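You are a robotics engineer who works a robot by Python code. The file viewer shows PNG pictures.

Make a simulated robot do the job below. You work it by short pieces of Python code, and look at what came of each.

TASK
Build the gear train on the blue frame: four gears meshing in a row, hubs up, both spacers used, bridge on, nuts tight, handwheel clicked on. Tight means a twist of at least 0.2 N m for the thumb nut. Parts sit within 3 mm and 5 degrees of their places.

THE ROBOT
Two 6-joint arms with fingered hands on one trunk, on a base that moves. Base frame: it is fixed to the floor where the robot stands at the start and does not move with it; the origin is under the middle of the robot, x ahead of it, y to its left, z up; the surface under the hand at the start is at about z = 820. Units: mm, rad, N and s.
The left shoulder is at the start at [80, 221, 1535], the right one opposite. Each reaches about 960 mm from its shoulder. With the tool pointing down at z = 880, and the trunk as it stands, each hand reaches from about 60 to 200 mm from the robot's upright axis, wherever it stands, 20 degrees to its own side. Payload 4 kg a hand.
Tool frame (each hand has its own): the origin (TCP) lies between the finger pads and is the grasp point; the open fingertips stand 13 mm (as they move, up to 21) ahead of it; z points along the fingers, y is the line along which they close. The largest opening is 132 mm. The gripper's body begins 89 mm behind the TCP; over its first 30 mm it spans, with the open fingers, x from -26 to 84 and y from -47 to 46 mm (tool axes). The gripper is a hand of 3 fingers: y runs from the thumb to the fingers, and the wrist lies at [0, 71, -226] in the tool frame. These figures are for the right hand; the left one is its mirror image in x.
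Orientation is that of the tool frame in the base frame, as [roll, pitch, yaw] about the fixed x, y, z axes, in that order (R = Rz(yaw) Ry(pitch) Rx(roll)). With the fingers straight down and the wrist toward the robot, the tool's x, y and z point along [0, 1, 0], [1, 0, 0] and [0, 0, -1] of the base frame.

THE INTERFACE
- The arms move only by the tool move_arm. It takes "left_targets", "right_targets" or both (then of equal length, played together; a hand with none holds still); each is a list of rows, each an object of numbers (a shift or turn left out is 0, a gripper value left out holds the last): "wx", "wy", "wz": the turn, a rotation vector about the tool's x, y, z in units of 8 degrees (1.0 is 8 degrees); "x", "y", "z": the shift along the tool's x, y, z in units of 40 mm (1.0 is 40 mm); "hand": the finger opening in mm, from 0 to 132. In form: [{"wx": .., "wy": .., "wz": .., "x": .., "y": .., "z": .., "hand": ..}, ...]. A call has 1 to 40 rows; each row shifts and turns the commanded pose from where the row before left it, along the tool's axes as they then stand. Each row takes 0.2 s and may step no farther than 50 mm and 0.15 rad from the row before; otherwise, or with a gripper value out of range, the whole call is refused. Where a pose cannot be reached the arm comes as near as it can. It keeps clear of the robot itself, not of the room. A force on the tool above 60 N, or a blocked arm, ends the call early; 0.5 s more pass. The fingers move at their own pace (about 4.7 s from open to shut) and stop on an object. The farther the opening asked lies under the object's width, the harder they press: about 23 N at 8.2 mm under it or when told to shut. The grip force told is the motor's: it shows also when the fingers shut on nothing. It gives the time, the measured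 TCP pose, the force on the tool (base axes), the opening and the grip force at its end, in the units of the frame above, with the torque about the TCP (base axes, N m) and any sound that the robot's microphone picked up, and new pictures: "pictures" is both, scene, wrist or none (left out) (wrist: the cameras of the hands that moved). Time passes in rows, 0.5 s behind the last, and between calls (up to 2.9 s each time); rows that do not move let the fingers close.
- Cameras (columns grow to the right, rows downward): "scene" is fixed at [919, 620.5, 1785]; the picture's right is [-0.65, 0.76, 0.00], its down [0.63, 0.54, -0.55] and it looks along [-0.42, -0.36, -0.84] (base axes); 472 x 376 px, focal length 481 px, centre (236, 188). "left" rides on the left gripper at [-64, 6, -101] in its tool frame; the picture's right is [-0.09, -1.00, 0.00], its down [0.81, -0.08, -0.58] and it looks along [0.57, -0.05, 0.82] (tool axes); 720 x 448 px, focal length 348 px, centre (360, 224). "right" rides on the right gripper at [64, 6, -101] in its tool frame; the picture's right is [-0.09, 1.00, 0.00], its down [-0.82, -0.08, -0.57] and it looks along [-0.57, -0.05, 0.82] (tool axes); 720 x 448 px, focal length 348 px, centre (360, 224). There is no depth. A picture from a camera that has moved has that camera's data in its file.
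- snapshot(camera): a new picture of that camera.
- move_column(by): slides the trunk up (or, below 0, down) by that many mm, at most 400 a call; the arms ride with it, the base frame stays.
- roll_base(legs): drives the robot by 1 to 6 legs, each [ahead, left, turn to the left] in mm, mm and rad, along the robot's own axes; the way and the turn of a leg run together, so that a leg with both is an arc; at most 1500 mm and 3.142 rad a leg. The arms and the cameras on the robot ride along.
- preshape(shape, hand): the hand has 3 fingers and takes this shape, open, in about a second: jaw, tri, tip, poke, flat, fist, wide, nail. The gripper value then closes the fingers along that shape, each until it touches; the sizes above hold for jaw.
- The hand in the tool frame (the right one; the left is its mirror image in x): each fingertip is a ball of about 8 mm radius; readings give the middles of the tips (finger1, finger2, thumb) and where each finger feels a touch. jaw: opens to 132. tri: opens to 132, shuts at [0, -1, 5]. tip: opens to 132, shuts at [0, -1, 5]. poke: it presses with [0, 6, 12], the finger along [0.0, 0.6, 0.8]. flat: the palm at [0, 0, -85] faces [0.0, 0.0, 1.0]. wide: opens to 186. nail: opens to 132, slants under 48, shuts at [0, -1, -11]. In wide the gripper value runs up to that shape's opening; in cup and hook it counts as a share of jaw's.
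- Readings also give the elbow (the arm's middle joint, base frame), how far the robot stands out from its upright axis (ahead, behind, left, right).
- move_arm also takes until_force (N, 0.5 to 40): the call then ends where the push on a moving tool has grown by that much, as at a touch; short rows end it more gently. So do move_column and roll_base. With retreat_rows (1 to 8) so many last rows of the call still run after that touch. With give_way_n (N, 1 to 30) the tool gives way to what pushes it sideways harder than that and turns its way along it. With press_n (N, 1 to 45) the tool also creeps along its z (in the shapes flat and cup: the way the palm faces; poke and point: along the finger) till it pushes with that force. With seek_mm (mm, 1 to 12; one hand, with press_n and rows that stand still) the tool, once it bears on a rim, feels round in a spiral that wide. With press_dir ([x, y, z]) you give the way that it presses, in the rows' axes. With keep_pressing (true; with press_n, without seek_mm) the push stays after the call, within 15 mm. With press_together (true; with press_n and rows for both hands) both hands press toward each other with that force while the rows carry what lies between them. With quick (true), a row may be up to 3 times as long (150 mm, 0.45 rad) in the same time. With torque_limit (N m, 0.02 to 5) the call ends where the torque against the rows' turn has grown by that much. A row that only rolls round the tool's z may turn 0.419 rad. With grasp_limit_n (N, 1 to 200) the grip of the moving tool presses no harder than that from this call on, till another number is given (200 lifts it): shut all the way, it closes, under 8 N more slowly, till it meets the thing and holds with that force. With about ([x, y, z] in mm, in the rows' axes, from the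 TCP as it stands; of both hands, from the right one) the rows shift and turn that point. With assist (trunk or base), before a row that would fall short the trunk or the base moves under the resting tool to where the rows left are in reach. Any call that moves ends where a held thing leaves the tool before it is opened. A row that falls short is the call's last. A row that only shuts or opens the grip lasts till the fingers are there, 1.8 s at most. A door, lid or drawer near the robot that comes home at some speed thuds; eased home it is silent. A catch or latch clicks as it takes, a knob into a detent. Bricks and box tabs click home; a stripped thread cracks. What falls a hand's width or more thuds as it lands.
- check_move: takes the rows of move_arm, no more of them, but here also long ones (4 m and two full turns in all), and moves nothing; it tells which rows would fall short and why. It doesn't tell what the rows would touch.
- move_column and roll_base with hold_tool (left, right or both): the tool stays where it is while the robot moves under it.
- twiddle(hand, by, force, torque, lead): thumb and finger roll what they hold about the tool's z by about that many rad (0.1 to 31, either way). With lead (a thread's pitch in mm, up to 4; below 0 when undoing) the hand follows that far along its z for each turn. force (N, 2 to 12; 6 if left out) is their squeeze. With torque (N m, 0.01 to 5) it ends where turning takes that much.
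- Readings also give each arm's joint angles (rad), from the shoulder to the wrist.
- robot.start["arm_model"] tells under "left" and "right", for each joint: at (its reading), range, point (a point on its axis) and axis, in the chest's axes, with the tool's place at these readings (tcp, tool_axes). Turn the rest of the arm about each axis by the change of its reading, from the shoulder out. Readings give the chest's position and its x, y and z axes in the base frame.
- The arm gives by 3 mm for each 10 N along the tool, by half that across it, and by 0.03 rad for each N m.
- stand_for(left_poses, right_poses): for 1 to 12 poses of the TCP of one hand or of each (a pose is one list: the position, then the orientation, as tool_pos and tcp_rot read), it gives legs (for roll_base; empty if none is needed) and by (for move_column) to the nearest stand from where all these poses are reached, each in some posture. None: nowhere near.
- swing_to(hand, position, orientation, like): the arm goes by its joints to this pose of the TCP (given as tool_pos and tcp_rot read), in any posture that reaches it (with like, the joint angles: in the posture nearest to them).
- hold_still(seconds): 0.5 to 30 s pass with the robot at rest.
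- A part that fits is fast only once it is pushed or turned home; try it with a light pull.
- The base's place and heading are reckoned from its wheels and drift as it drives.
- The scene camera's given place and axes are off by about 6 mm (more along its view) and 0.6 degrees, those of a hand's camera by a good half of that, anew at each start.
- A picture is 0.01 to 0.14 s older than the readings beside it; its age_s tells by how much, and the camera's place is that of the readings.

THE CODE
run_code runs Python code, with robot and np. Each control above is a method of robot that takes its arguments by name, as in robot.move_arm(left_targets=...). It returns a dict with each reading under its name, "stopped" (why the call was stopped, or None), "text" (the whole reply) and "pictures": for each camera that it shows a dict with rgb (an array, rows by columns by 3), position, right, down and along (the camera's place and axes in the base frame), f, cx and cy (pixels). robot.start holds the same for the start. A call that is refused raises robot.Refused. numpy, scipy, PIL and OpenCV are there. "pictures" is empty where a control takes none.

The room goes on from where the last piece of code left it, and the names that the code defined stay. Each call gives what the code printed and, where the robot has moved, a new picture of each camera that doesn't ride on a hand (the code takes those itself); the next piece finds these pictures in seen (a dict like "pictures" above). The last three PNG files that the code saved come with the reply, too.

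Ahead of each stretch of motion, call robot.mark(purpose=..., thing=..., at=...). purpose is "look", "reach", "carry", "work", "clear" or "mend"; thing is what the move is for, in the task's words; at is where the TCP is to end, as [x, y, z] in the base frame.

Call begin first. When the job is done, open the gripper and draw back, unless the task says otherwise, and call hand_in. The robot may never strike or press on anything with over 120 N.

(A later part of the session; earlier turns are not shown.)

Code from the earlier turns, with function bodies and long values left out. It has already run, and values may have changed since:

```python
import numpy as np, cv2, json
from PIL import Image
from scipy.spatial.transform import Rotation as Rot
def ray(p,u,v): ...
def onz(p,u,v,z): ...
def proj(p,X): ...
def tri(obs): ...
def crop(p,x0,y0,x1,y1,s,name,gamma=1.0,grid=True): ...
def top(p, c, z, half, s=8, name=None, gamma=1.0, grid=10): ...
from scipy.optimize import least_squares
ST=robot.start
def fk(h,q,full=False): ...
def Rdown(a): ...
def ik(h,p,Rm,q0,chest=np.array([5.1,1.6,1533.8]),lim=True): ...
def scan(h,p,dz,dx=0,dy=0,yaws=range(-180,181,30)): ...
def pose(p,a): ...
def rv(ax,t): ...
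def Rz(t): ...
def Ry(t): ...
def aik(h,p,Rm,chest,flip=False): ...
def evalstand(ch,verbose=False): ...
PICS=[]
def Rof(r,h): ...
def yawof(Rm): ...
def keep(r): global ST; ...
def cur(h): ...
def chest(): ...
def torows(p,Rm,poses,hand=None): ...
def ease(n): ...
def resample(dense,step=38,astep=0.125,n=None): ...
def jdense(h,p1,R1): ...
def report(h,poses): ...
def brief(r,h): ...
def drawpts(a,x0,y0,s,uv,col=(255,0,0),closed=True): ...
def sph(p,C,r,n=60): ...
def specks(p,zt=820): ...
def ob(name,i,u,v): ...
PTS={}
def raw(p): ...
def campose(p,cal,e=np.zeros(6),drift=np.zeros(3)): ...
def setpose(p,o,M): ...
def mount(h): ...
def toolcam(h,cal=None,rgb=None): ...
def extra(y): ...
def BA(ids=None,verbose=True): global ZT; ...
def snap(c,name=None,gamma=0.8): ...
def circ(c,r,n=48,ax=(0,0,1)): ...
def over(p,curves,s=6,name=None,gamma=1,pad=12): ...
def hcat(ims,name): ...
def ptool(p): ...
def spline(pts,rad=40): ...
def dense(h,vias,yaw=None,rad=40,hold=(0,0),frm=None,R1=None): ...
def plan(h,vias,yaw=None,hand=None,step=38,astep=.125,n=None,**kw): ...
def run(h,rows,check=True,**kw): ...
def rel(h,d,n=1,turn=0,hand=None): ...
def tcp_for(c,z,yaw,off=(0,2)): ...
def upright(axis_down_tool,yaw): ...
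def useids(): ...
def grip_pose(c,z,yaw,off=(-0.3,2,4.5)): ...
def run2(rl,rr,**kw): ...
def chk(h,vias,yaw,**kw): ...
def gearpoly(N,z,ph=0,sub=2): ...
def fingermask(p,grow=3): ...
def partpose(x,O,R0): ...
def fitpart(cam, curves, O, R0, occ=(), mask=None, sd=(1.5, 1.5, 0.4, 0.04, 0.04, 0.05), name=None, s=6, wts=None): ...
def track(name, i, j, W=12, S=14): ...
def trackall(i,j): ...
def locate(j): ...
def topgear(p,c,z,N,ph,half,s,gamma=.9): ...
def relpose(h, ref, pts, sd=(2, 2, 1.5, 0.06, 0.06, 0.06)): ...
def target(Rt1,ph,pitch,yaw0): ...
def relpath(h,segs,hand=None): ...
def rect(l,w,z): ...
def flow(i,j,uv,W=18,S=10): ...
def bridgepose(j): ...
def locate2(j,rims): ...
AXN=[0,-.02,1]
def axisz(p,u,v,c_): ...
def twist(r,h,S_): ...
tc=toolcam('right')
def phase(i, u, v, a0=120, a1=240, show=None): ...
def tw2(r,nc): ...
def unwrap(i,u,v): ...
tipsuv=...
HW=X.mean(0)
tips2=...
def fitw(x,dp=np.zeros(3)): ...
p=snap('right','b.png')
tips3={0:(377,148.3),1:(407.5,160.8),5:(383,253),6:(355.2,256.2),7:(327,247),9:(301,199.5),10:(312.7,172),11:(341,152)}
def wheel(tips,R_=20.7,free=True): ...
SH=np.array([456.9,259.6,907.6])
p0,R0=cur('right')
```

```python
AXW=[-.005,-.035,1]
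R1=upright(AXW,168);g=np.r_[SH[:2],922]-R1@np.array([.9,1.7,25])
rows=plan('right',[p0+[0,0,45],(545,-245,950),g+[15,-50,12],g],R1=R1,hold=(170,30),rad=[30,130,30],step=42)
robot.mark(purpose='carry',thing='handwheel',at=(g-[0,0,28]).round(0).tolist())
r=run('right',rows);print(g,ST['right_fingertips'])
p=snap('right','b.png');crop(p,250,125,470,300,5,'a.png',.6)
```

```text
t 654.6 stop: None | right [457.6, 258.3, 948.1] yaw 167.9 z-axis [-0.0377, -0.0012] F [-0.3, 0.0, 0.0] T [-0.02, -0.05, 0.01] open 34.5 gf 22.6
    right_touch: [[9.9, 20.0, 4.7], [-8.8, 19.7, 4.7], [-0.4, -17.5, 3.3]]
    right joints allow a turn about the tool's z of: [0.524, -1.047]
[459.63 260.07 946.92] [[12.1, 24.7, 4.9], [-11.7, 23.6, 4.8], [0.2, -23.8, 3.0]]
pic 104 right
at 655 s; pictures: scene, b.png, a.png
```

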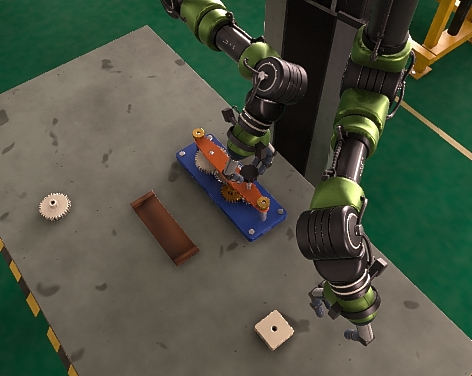

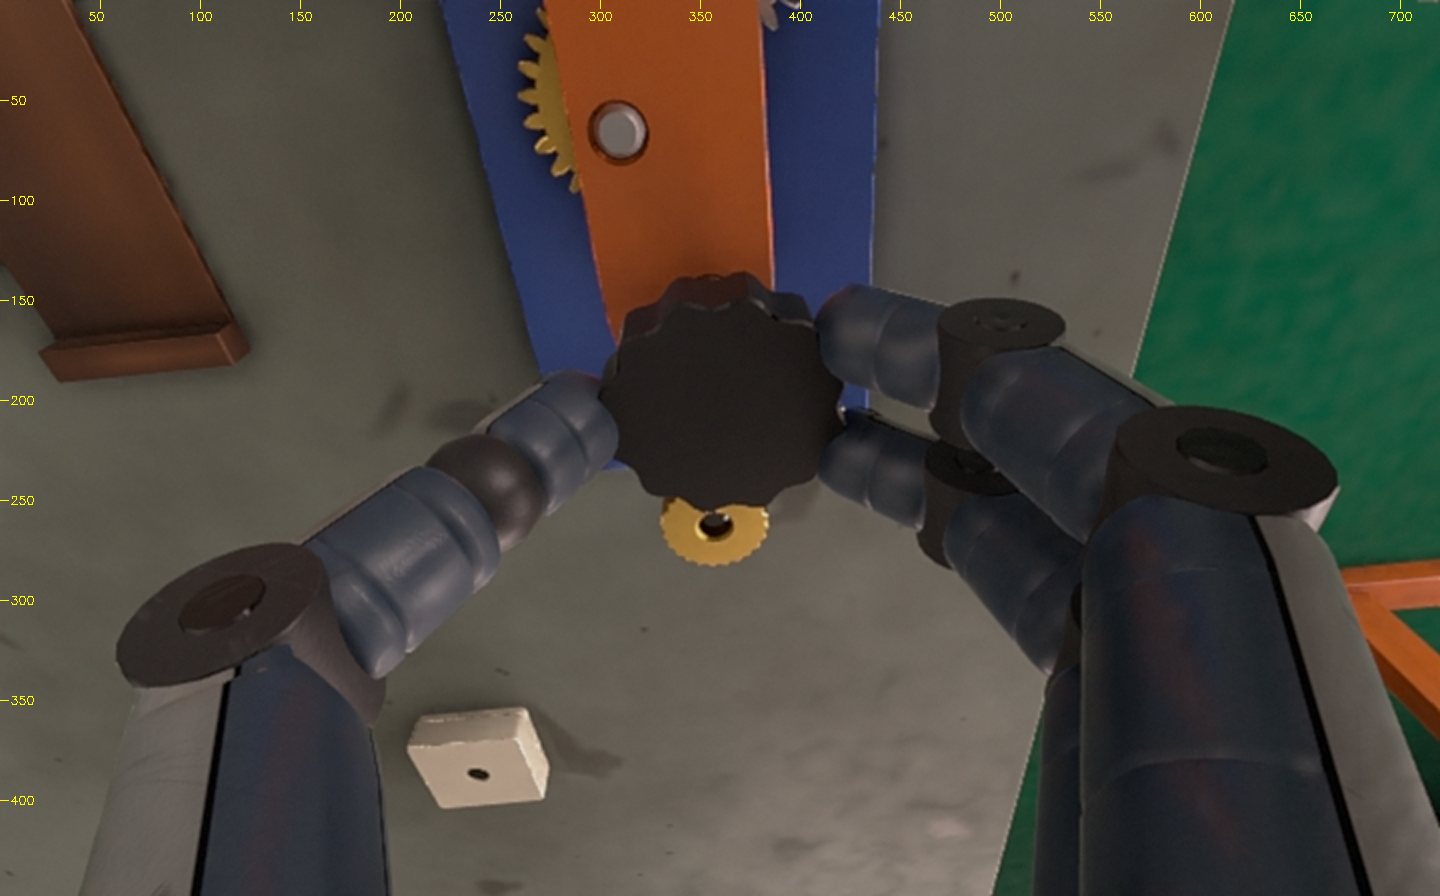

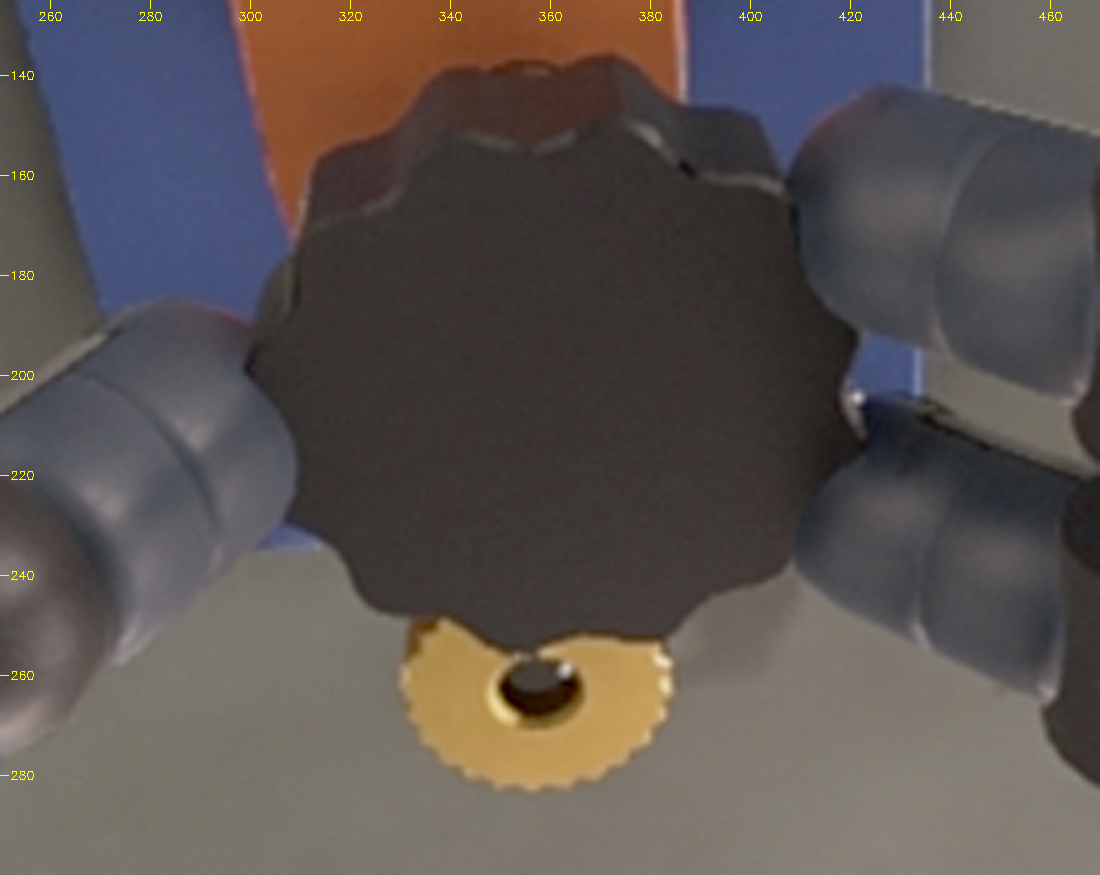

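```python
PTS['nutLtop']=np.r_[PTS['studL'][:2],906.3]
ob('pin1',104,309.7,66);ob('nutLtop',104,357.3,262.8);ob('blockhole',104,239,387)
tp,tR=locate(104);print(tp,yawof(tR),tR[:,2])
tips4={0:(375,148.8),1:(406,161),5:(381.5,253),6:(353,255.8),7:(324.5,246.5),9:(299.3,198.5),10:(310.7,171.5),11:(339.5,151.5)}
c_,ax=wheel(tips4,20.65);c2,_=wheel(tips4,20.65,False)
wc=(c_+c2)/2;wax=np.array([-.01,-.04,1]);wax/=np.linalg.norm(wax)
bot=tp+tR@(wc+25*wax);print('top',tp+tR@wc,'hub bottom',bot,'axis',(tR@wax).round(3),'offset',SH-bot)
a=over(PICS[104],[circ(PTS['pin1'],3.2),circ(np.r_[SH[:2],891],7),circ(SH,5),circ(PTS['nutLtop'],13.5)],4,'a.png',.7)
s=snap('scene');crop(s,215,140,285,225,12,'b.png',.6)
pl=snap('left','c.png')
```

```text
located 3 0.41486809916779066
[457.89 258.5  946.99] 167.97986147853365 [-0.04 -0.   -1.  ]
20.65 [ 0.88  1.82  0.47 15.16] [-0.01 -0.05  1.  ] 0.36
20.65 [ 1.23  1.87 -0.21 14.93] [-0.   -0.02  1.  ] 0.47
top [455.86 257.86 946.93] hub bottom [456.01 257.86 921.93] axis [ 0.01 -0.   -1.  ] offset [  0.89   1.74 -14.33]
pic 105 scene
pic 106 left
at 655 s; pictures: a.png, b.png, c.png
```

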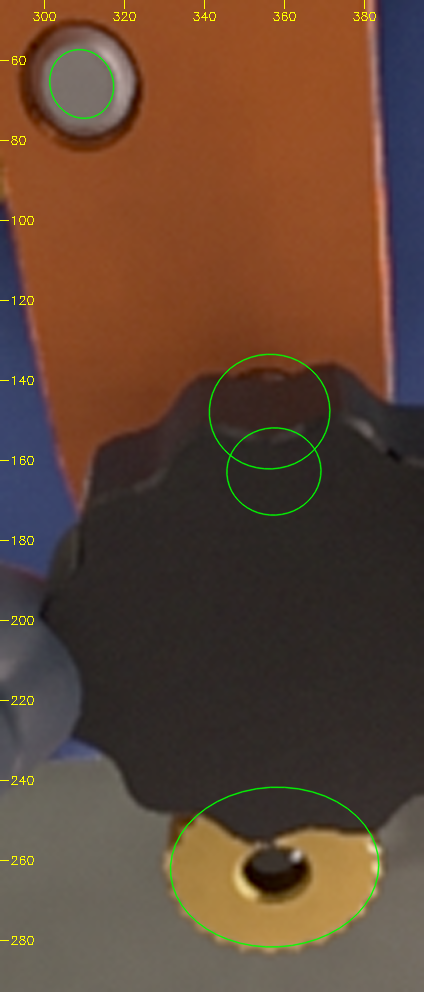

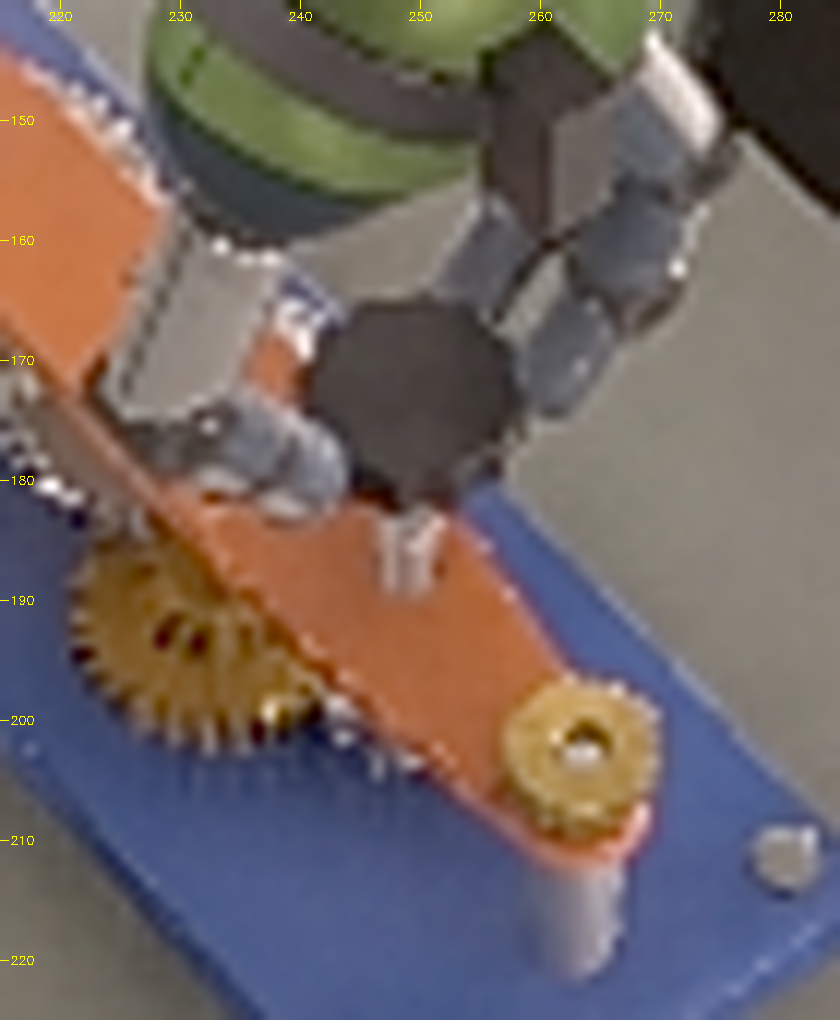

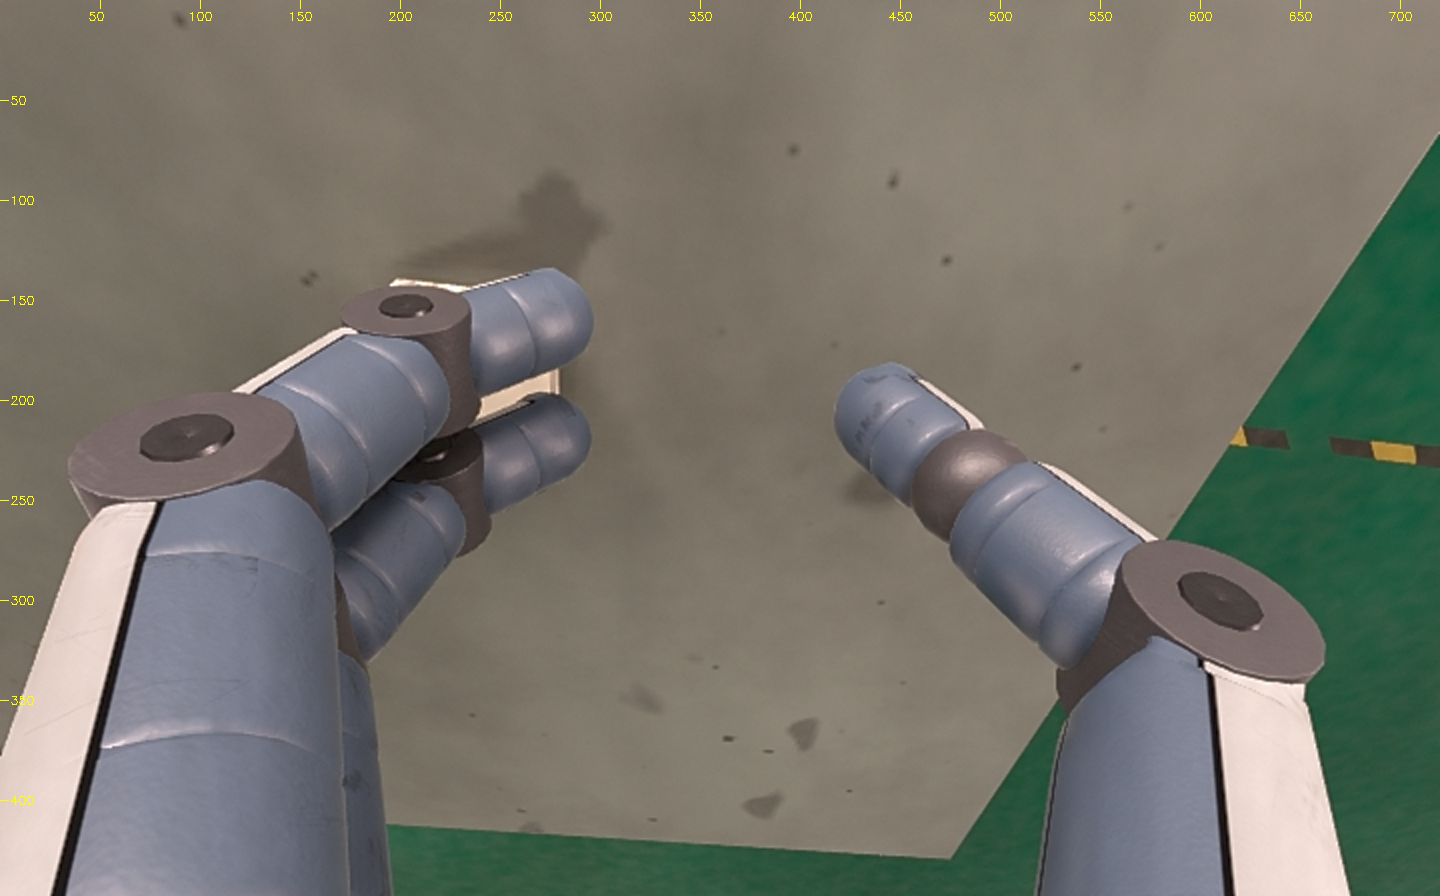

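```python
r=run('right',relpath('right',[((.8,1.6,-8),2),((0,0,-3),1)]),until_force=4)
p=snap('right','b.png');crop(p,250,125,470,330,4,'a.png',.6)
```

```text
t 655.8 stop: None | right [459.3, 261.3, 936.8] yaw 167.9 z-axis [-0.0377, -0.0012] F [0.6, 0.0, -1.2] T [0.0, -0.02, 0.02] open 34.5 gf 22.7
    right_touch: [[9.4, 20.1, 5.3], [-9.0, 20.3, 3.8], [0.0, -17.6, 3.4]]
    right joints allow a turn about the tool's z of: [0.524, -1.047]
pic 107 right
at 656 s; pictures: scene, b.png, a.png
```

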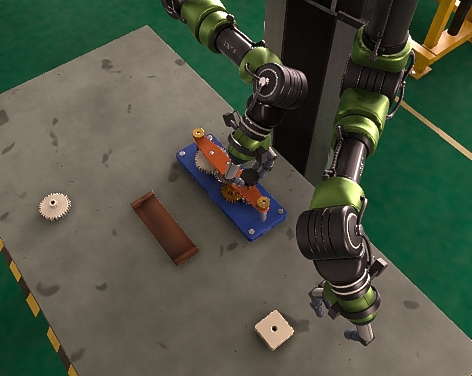

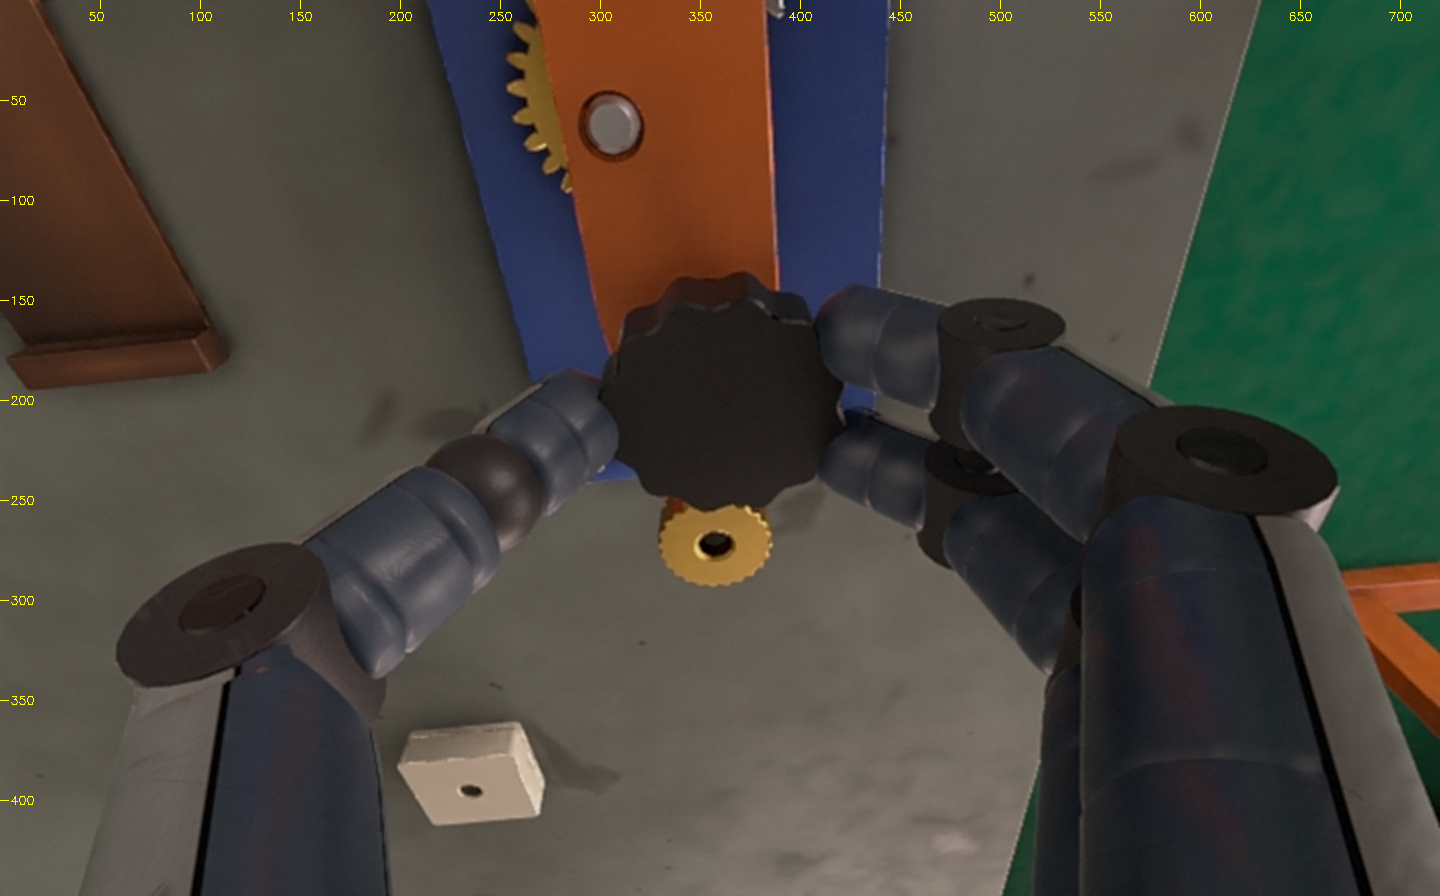

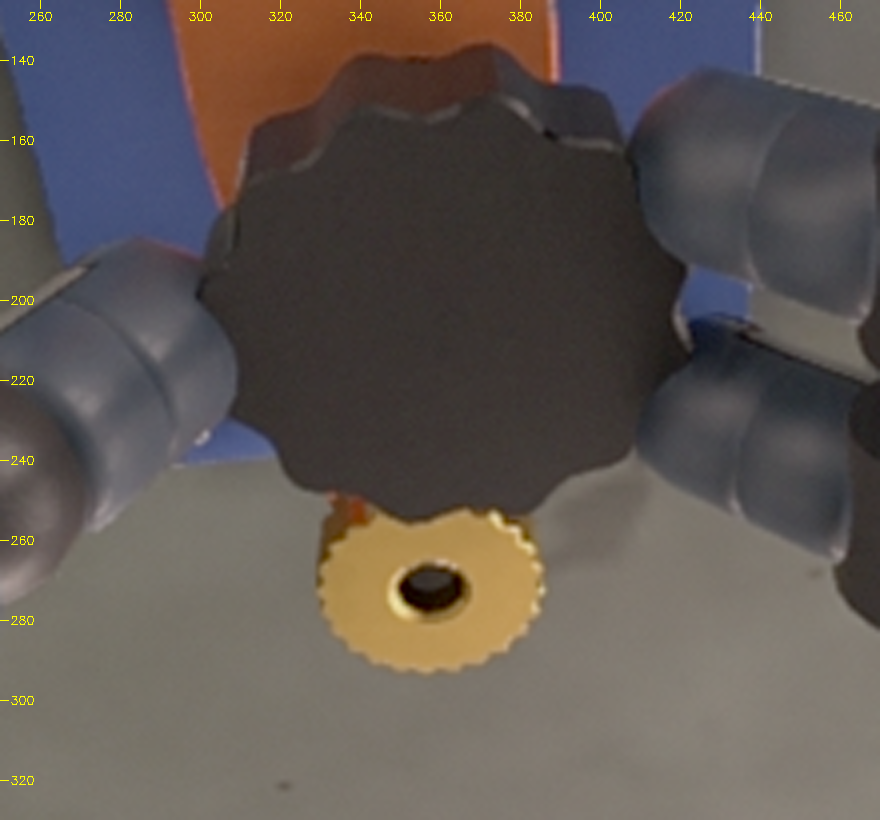

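```python
ob('pin1',107,305.7,62.3);ob('nutLtop',107,357.5,272.8);ob('blockhole',107,235,395.5)
tp,tR=locate(107);bot=tp+tR@(wc+25*wax);off=SH-bot;print(tp,'offset',off)
assert np.linalg.norm(off[:2])<1.5
r=run('right',relpath('right',[((off[0],off[1],-2),1),((0,0,-20),10)]),until_force=5)
p=snap('right','b.png');crop(p,250,125,470,330,4,'a.png',.6)
```

```text
located 3 0.2396334406406595
[458.53 261.54 935.83] offset [ 0.24 -1.32 -3.17]
t 658.6 stop: stopped in row 11 (right hand): the force on the tool changed by as much as was asked; the commanded pose now lies on the row's line, as far along as the tool got | right [460.7, 260.4, 918.9] yaw 167.9 z-axis [-0.0377, -0.0012] F [-0.3, -0.1, -0.1] T [0.01, 0.01, -0.04] open 34.9 gf 23.1
    right_touch: [[9.8, 20.3, 5.1], [-8.8, 20.2, 4.0], [0.3, -17.9, 3.7]]
    right joints allow a turn about the tool's z of: [0.698, -1.047]
    heard: snap
    stopped in row 11 (right hand): the force on the tool changed by as much as was asked; the commanded pose now lies on the row's line, as far along as the tool got
pic 108 right
at 659 s; pictures: scene, b.png, a.png
```

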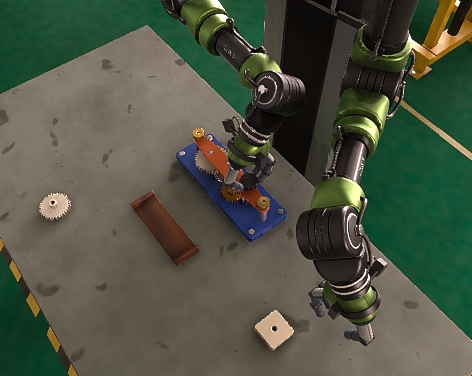

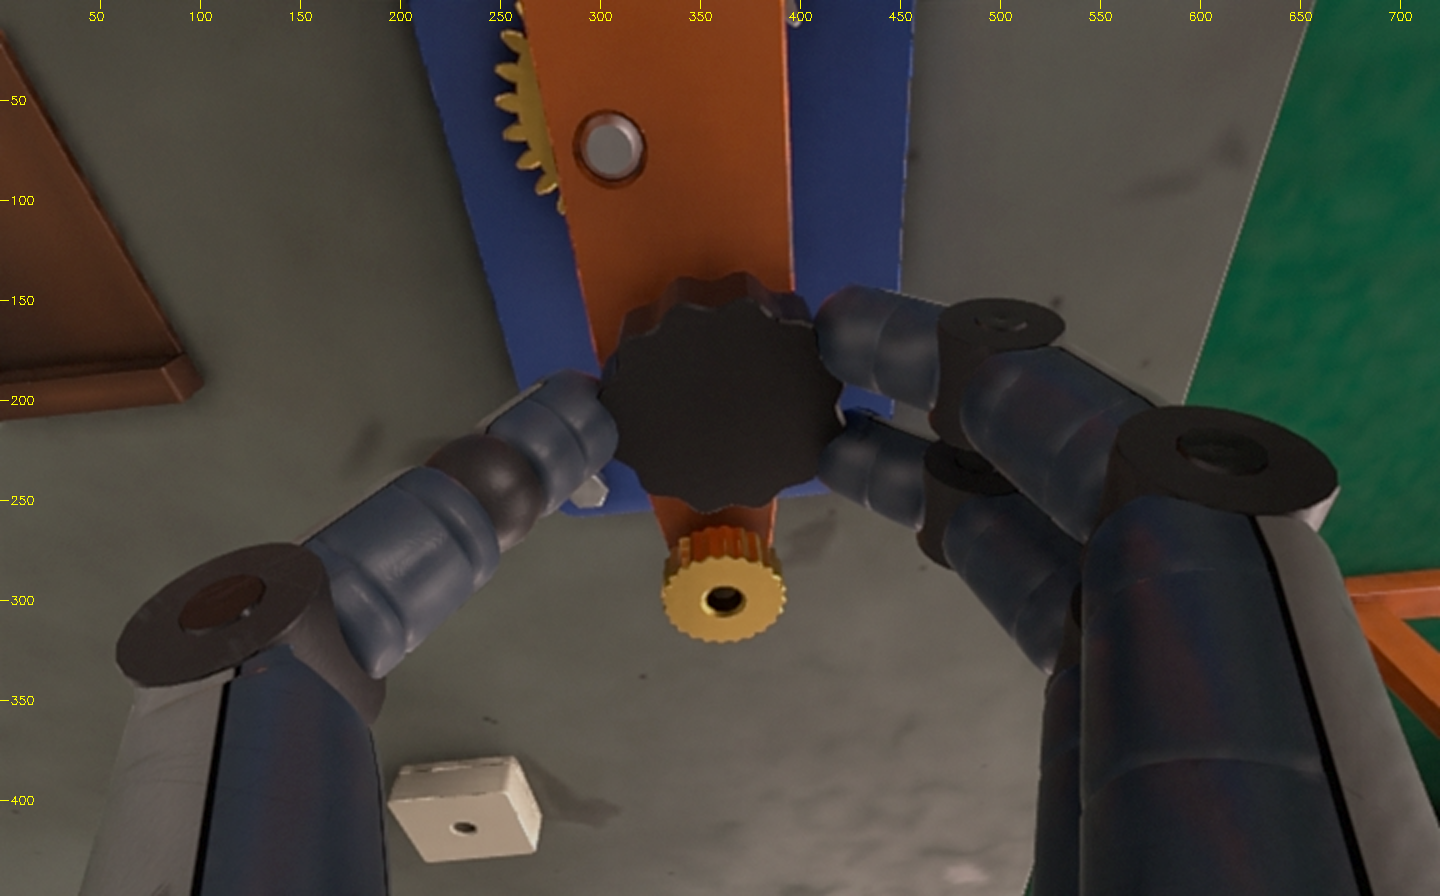

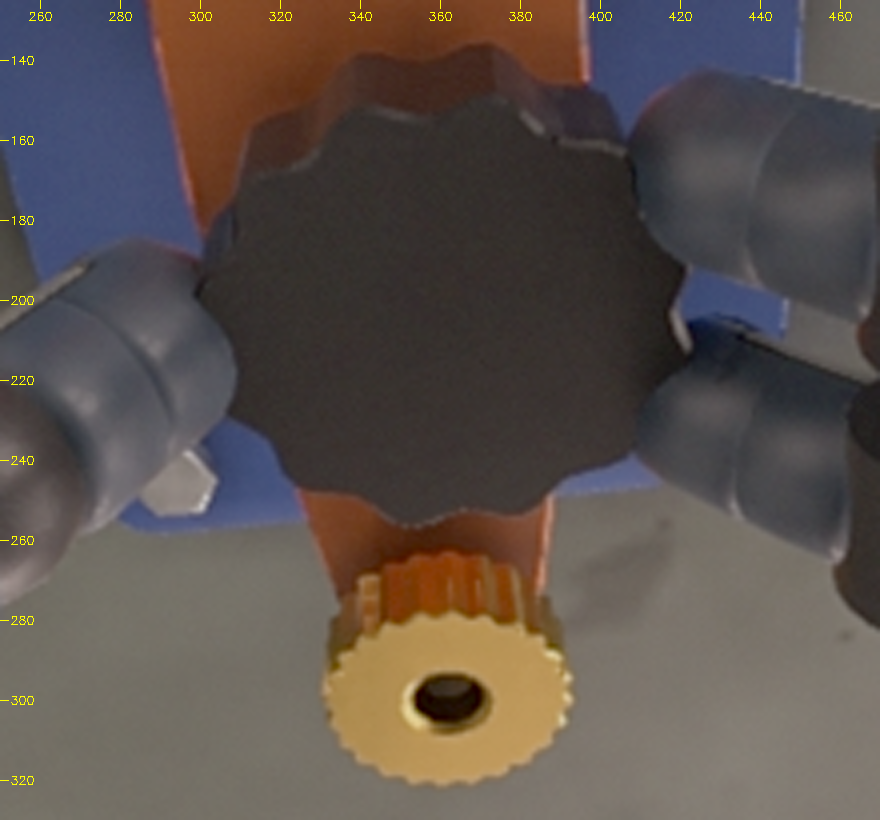

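```python
ob('pin1',108,304.5,74.7);ob('nutLtop',108,361.8,300.3);ob('blockhole',108,231.5,414);ob('bolt4',108,294.5,246)
tp,tR=locate(108);bot=tp+tR@(wc+25*wax);print(tp,'hub bottom',bot)
ims=[]
for q in PICS:
    if q['cam']=='scene' or q['id']<12 or q['id']>70: continue
    X=np.array([[457,259.5,838],[457,259.5,908]])
    if (X[0]-np.array(q['position']))@np.array(q['along'])<30: continue
    uv=proj(q,X)
    if (uv>[20,20]).all() and (uv<[700,428]).all(): ims.append((np.linalg.norm(uv[0]-uv[1]),q['id']))
ims=sorted(ims)[::-1][:8];print(ims)
A=[]
for _,i in ims:
    a=over(PICS[i],[circ([457,259.5,838],13,8),circ([457,259.5,883],8,8),circ([457,259.5,908],6,8)],4,None,.7);A.append(cv2.resize(a,(360,int(360*a.shape[0]/a.shape[1]))))
H=max(a.shape[0] for a in A);A=[np.pad(a,((0,H-a.shape[0]),(0,0),(0,0))) for a in A]
Image.fromarray(np.vstack([np.hstack(A[:4]),np.hstack(A[4:8])])).save('a.png')
s=snap('scene');crop(s,205,150,285,225,12,'b.png',.5)
```

```text
located 4 1.2352708856499248
[459.48 260.29 918.5 ] hub bottom [457.58 259.66 893.45]
[(np.float64(130.23794256041467), 23), (np.float64(128.6589118042507), 22), (np.float64(126.77608514137417), 47), (np.float64(126.4117477397968), 46), (np.float64(119.97920954476996), 16), (np.float64(118.48991227566863), 15), (np.float64(113.27756909621151), 61), (np.float64(112.83338366060659), 59)]
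pic 109 scene
at 659 s; pictures: a.png, b.png
```

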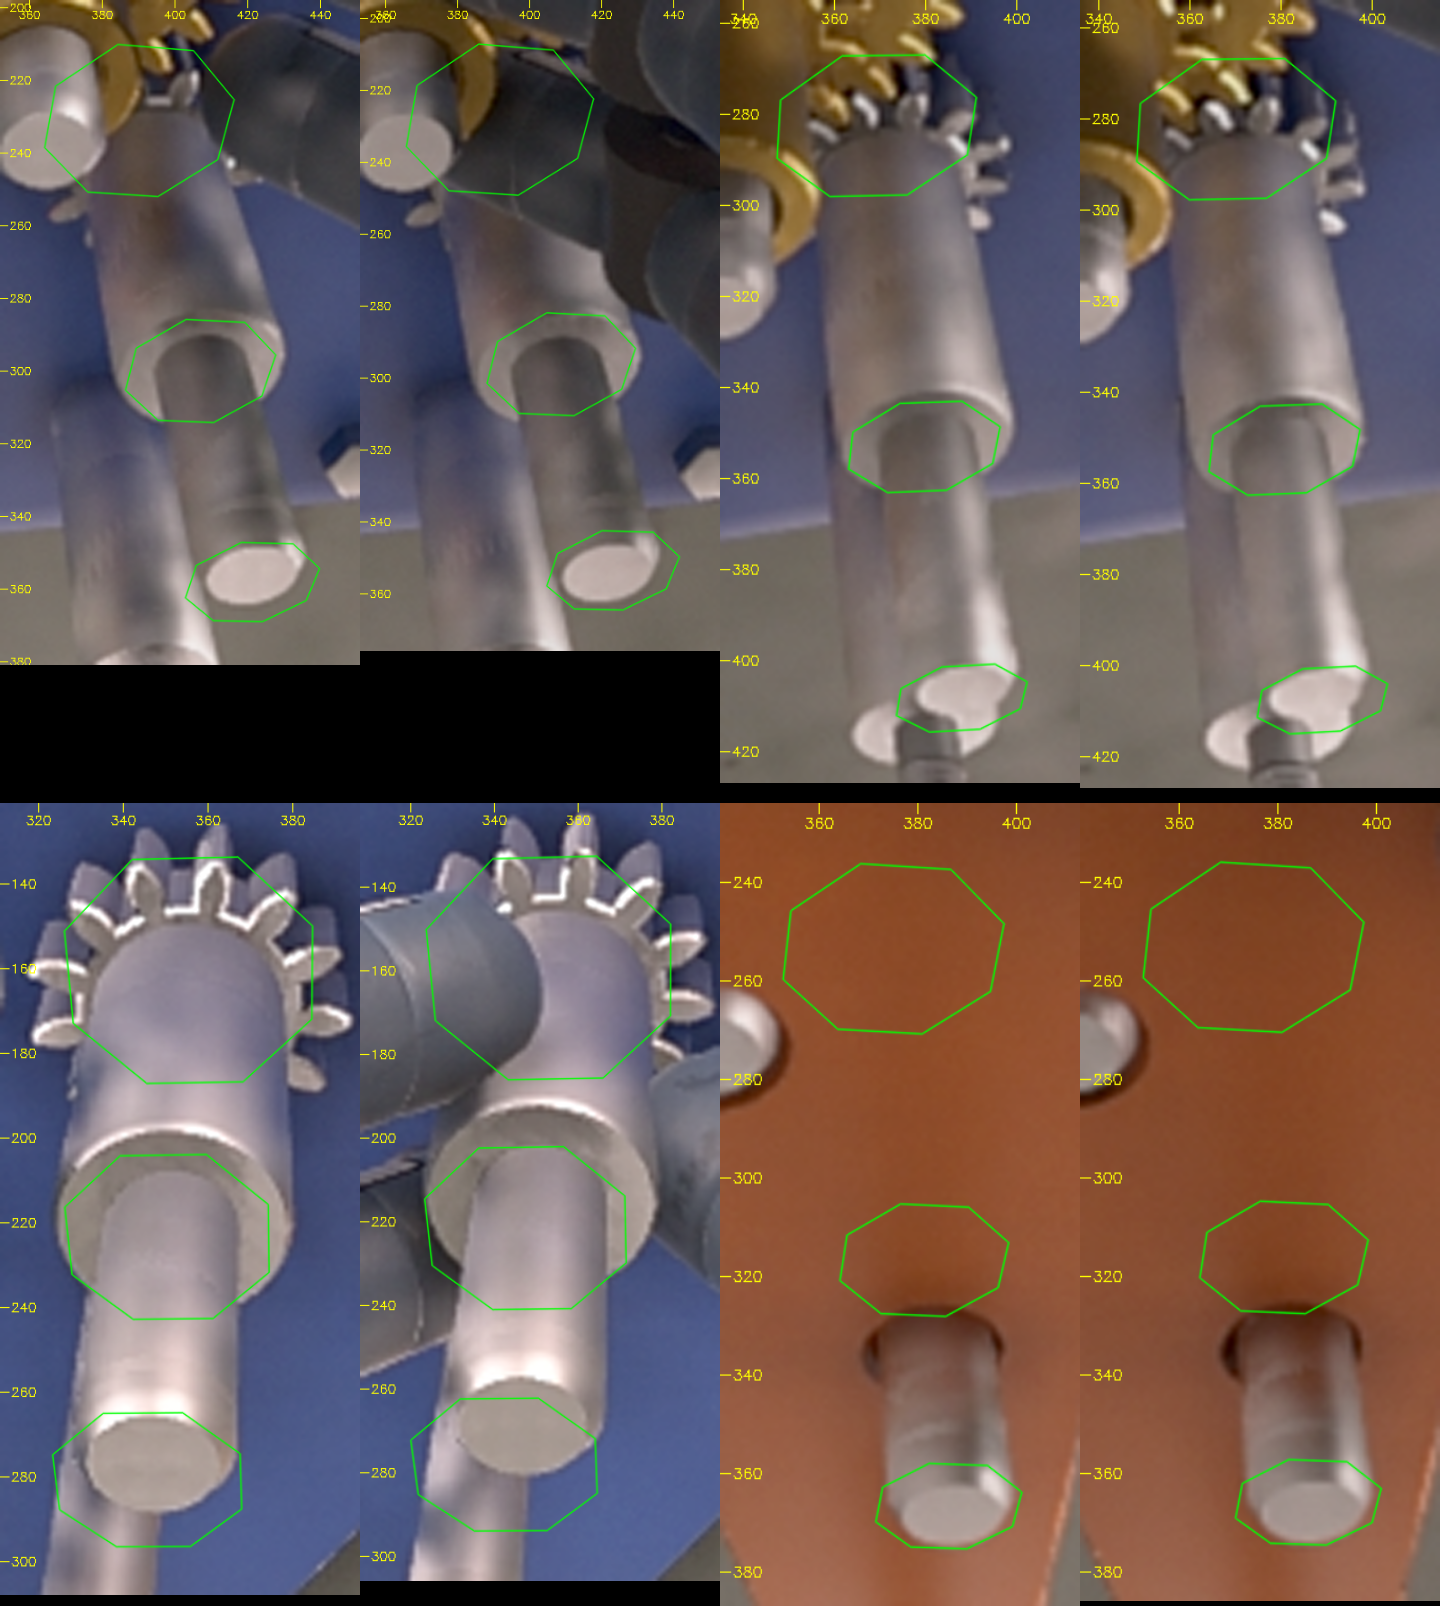

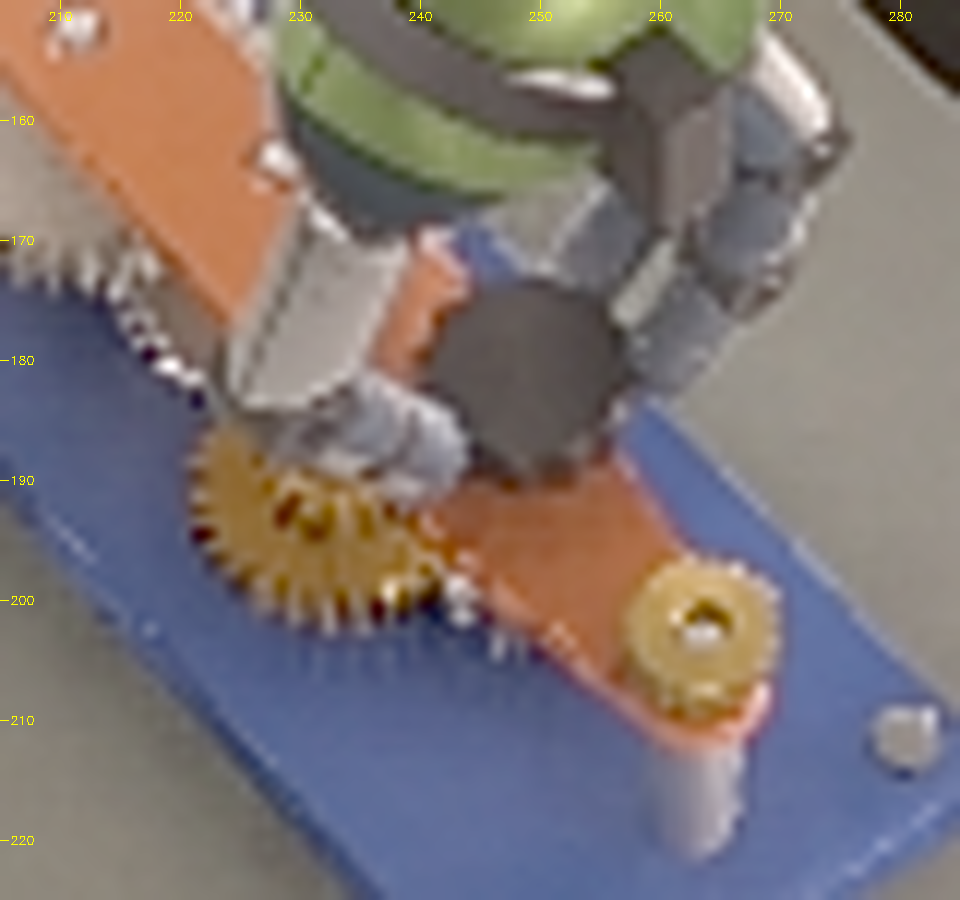

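```python
robot.mark(purpose='work',thing='handwheel',at=[460,260,918])
r=run('right',rel('right',(0,0,-3.5),4)+[{}]*2)
print(r['right_mean force'])
r=run('right',rel('right',(0,0,3.5),2))
r=run('right',rel('right',(0,0,7),14),until_force=2.5)
p=snap('right','b.png');crop(p,250,125,470,330,4,'a.png',.6)
```

```text
t 659.9 stop: None | right [460.2, 260.5, 918.5] yaw 168.1 z-axis [-0.0333, -0.0001] F [-0.2, -0.7, 5.8] T [0.01, -0.02, 0.02] open 34.9 gf 23.0
    left_mean force: [0.16, -0.28, -0.02]
    right_mean force: [-0.81, 0.57, 5.69]
    right_touch: [[10.5, 20.1, 4.8], [-8.6, 20.4, 4.9], [0.1, -17.8, 3.8]]
    right joints allow a turn about the tool's z of: [0.698, -1.047]
[-0.81, 0.57, 5.69]
t 660.6 stop: None | right [458.9, 260.0, 919.5] yaw 168.1 z-axis [-0.0337, -0.0021] F [1.1, 0.2, -0.1] T [0.01, -0.06, -0.03] open 34.9 gf 22.9
    right_touch: [[9.5, 20.0, 5.2], [-8.8, 19.9, 3.7], [-0.1, -17.8, 3.7]]
    right joints allow a turn about the tool's z of: [0.698, -1.047]
t 662.4 stop: stopped in row 6 (right hand): the force on the tool changed by as much as was asked; the commanded pose now lies on the row's line, as far along as the tool got | right [460.3, 260.6, 919.6] yaw 168.1 z-axis [-0.0337, -0.0021] F [-0.2, 1.0, -2.6] T [-0.02, -0.06, -0.04] open 34.4 gf 23.0
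    right_touch: [[9.4, 20.0, 4.0], [-10.0, 19.5, 3.8], [0.1, -18.7, 4.3]]
    right joints allow a turn about the tool's z of: [0.698, -1.047]
    stopped in row 6 (right hand): the force on the tool changed by as much as was asked; the commanded pose now lies on the row's line, as far along as the tool got
pic 110 right
at 662 s; pictures: scene, b.png, a.png
```

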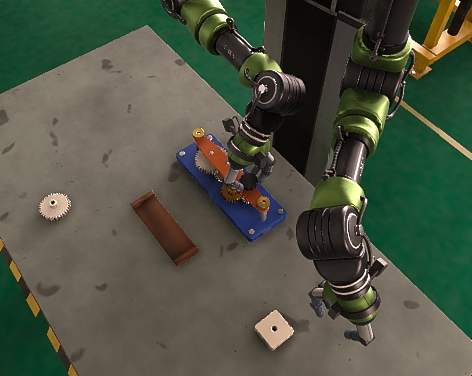

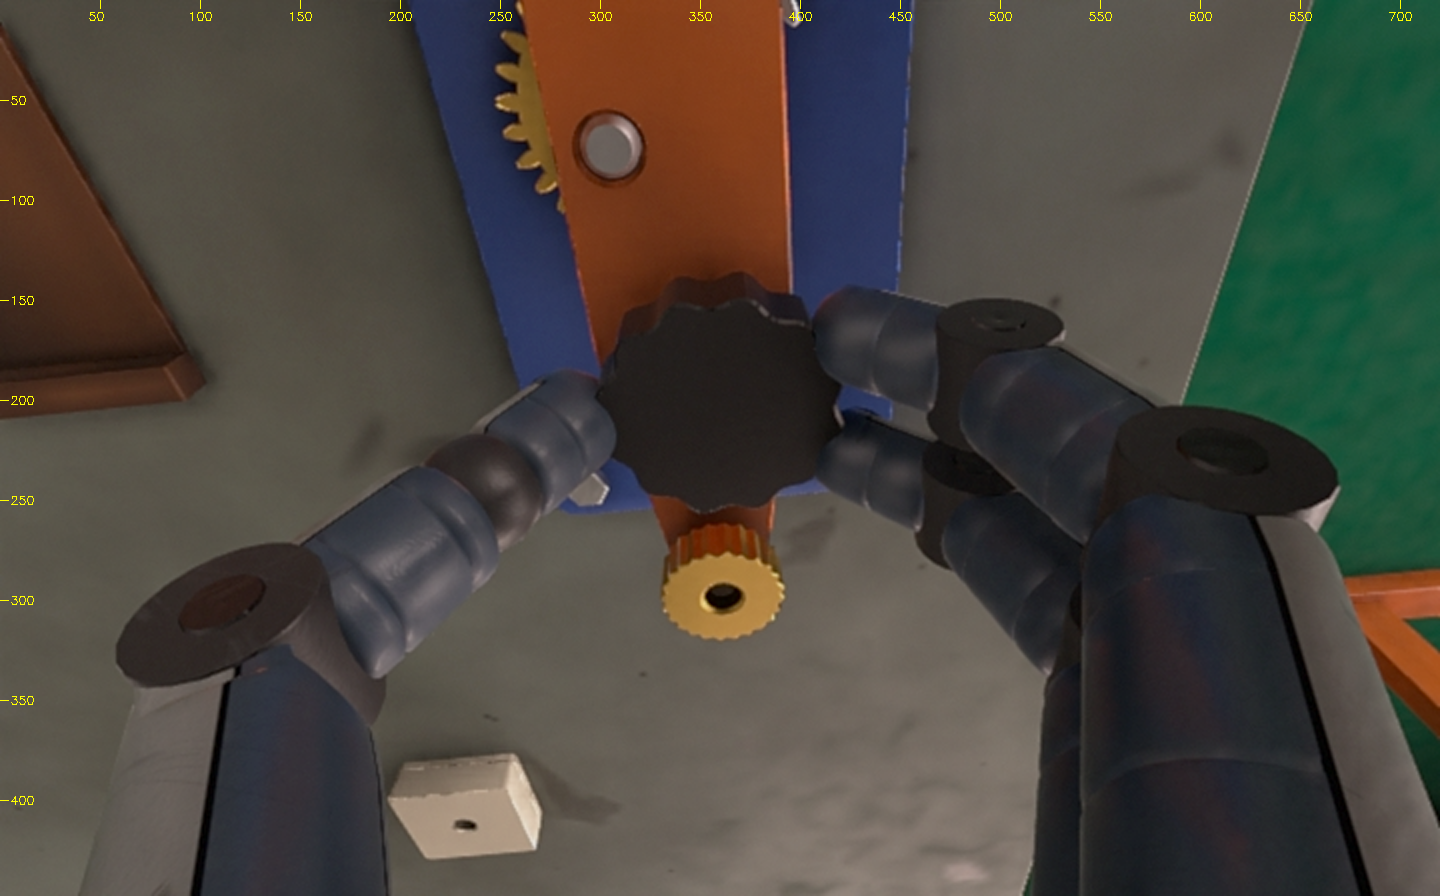

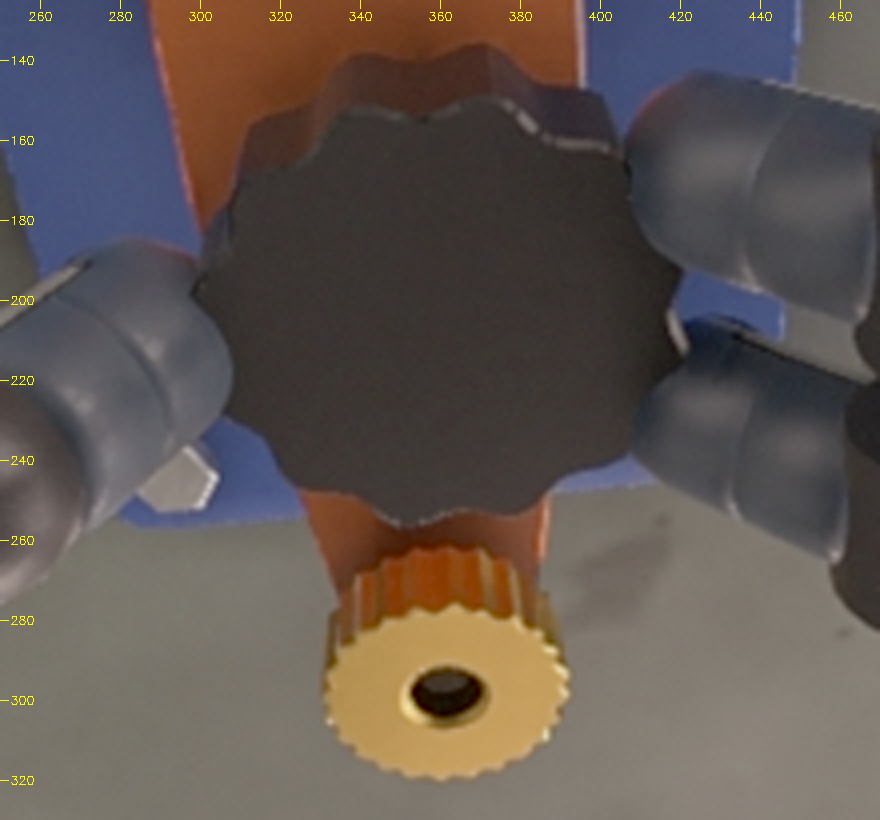

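```python
p0,R0=cur('right');end=np.array([500,-10,1000.])
rows=plan('right',[p0+[0,0,60],end],yaw=165,hand=90,rad=30,hold=(30,0))
first=[{'z':2.5/40},{'hand':66},{'hand':66}]
print(robot.check_move(right_targets=first+rows)['text'].split('\n')[0])
robot.mark(purpose='clear',thing='handwheel',at=end.tolist())
r=run('right',first)
pa=snap('right');crop(pa,250,125,470,330,4,'a.png',.6)
r=keep(robot.move_arm(right_targets=rows,left_targets=[{'hand':90}]*len(rows)));brief(r,'right');brief(r,'left')
p=snap('right','b.png')
s=snap('scene');crop(s,165,110,300,250,7,'c.png',.6)
```

```text
every row is in reach
t 664.1 stop: None | right [460.0, 261.2, 916.3] yaw 168.1 z-axis [-0.0367, -0.0014] F [0.4, -0.2, 0.1] T [0.01, 0.01, 0.02] open 65.1 gf 0.1
    left_mean force: [0.2, 0.08, 0.01]
    right_mean force: [-0.24, 0.16, -0.16]
    right joints allow a turn about the tool's z of: [0.698, -1.047]
pic 111 right
t 667.1 stop: None | right [496.6, -12.6, 997.3] yaw 165.3 z-axis [-0.0022, 0.0057] F [-0.4, -0.4, -0.6] T [0.0, 0.01, -0.01] open 88.8 gf 0.0
    left joints allow a turn about the tool's z of: [0.698, -1.047]
    right joints allow a turn about the tool's z of: [1.222, -0.349]
t 667.1 stop: None | left [600.9, 578.0, 950.9] yaw -100.1 z-axis [-0.0013, -0.0014] F [-0.2, -0.7, 0.0] T [0.0, -0.01, 0.02] open 89.5 gf 0.1
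    left joints allow a turn about the tool's z of: [0.698, -1.047]
    right joints allow a turn about the tool's z of: [1.222, -0.349]
pic 112 right
pic 113 scene
at 667 s; pictures: scene, a.png, b.png, c.png
```

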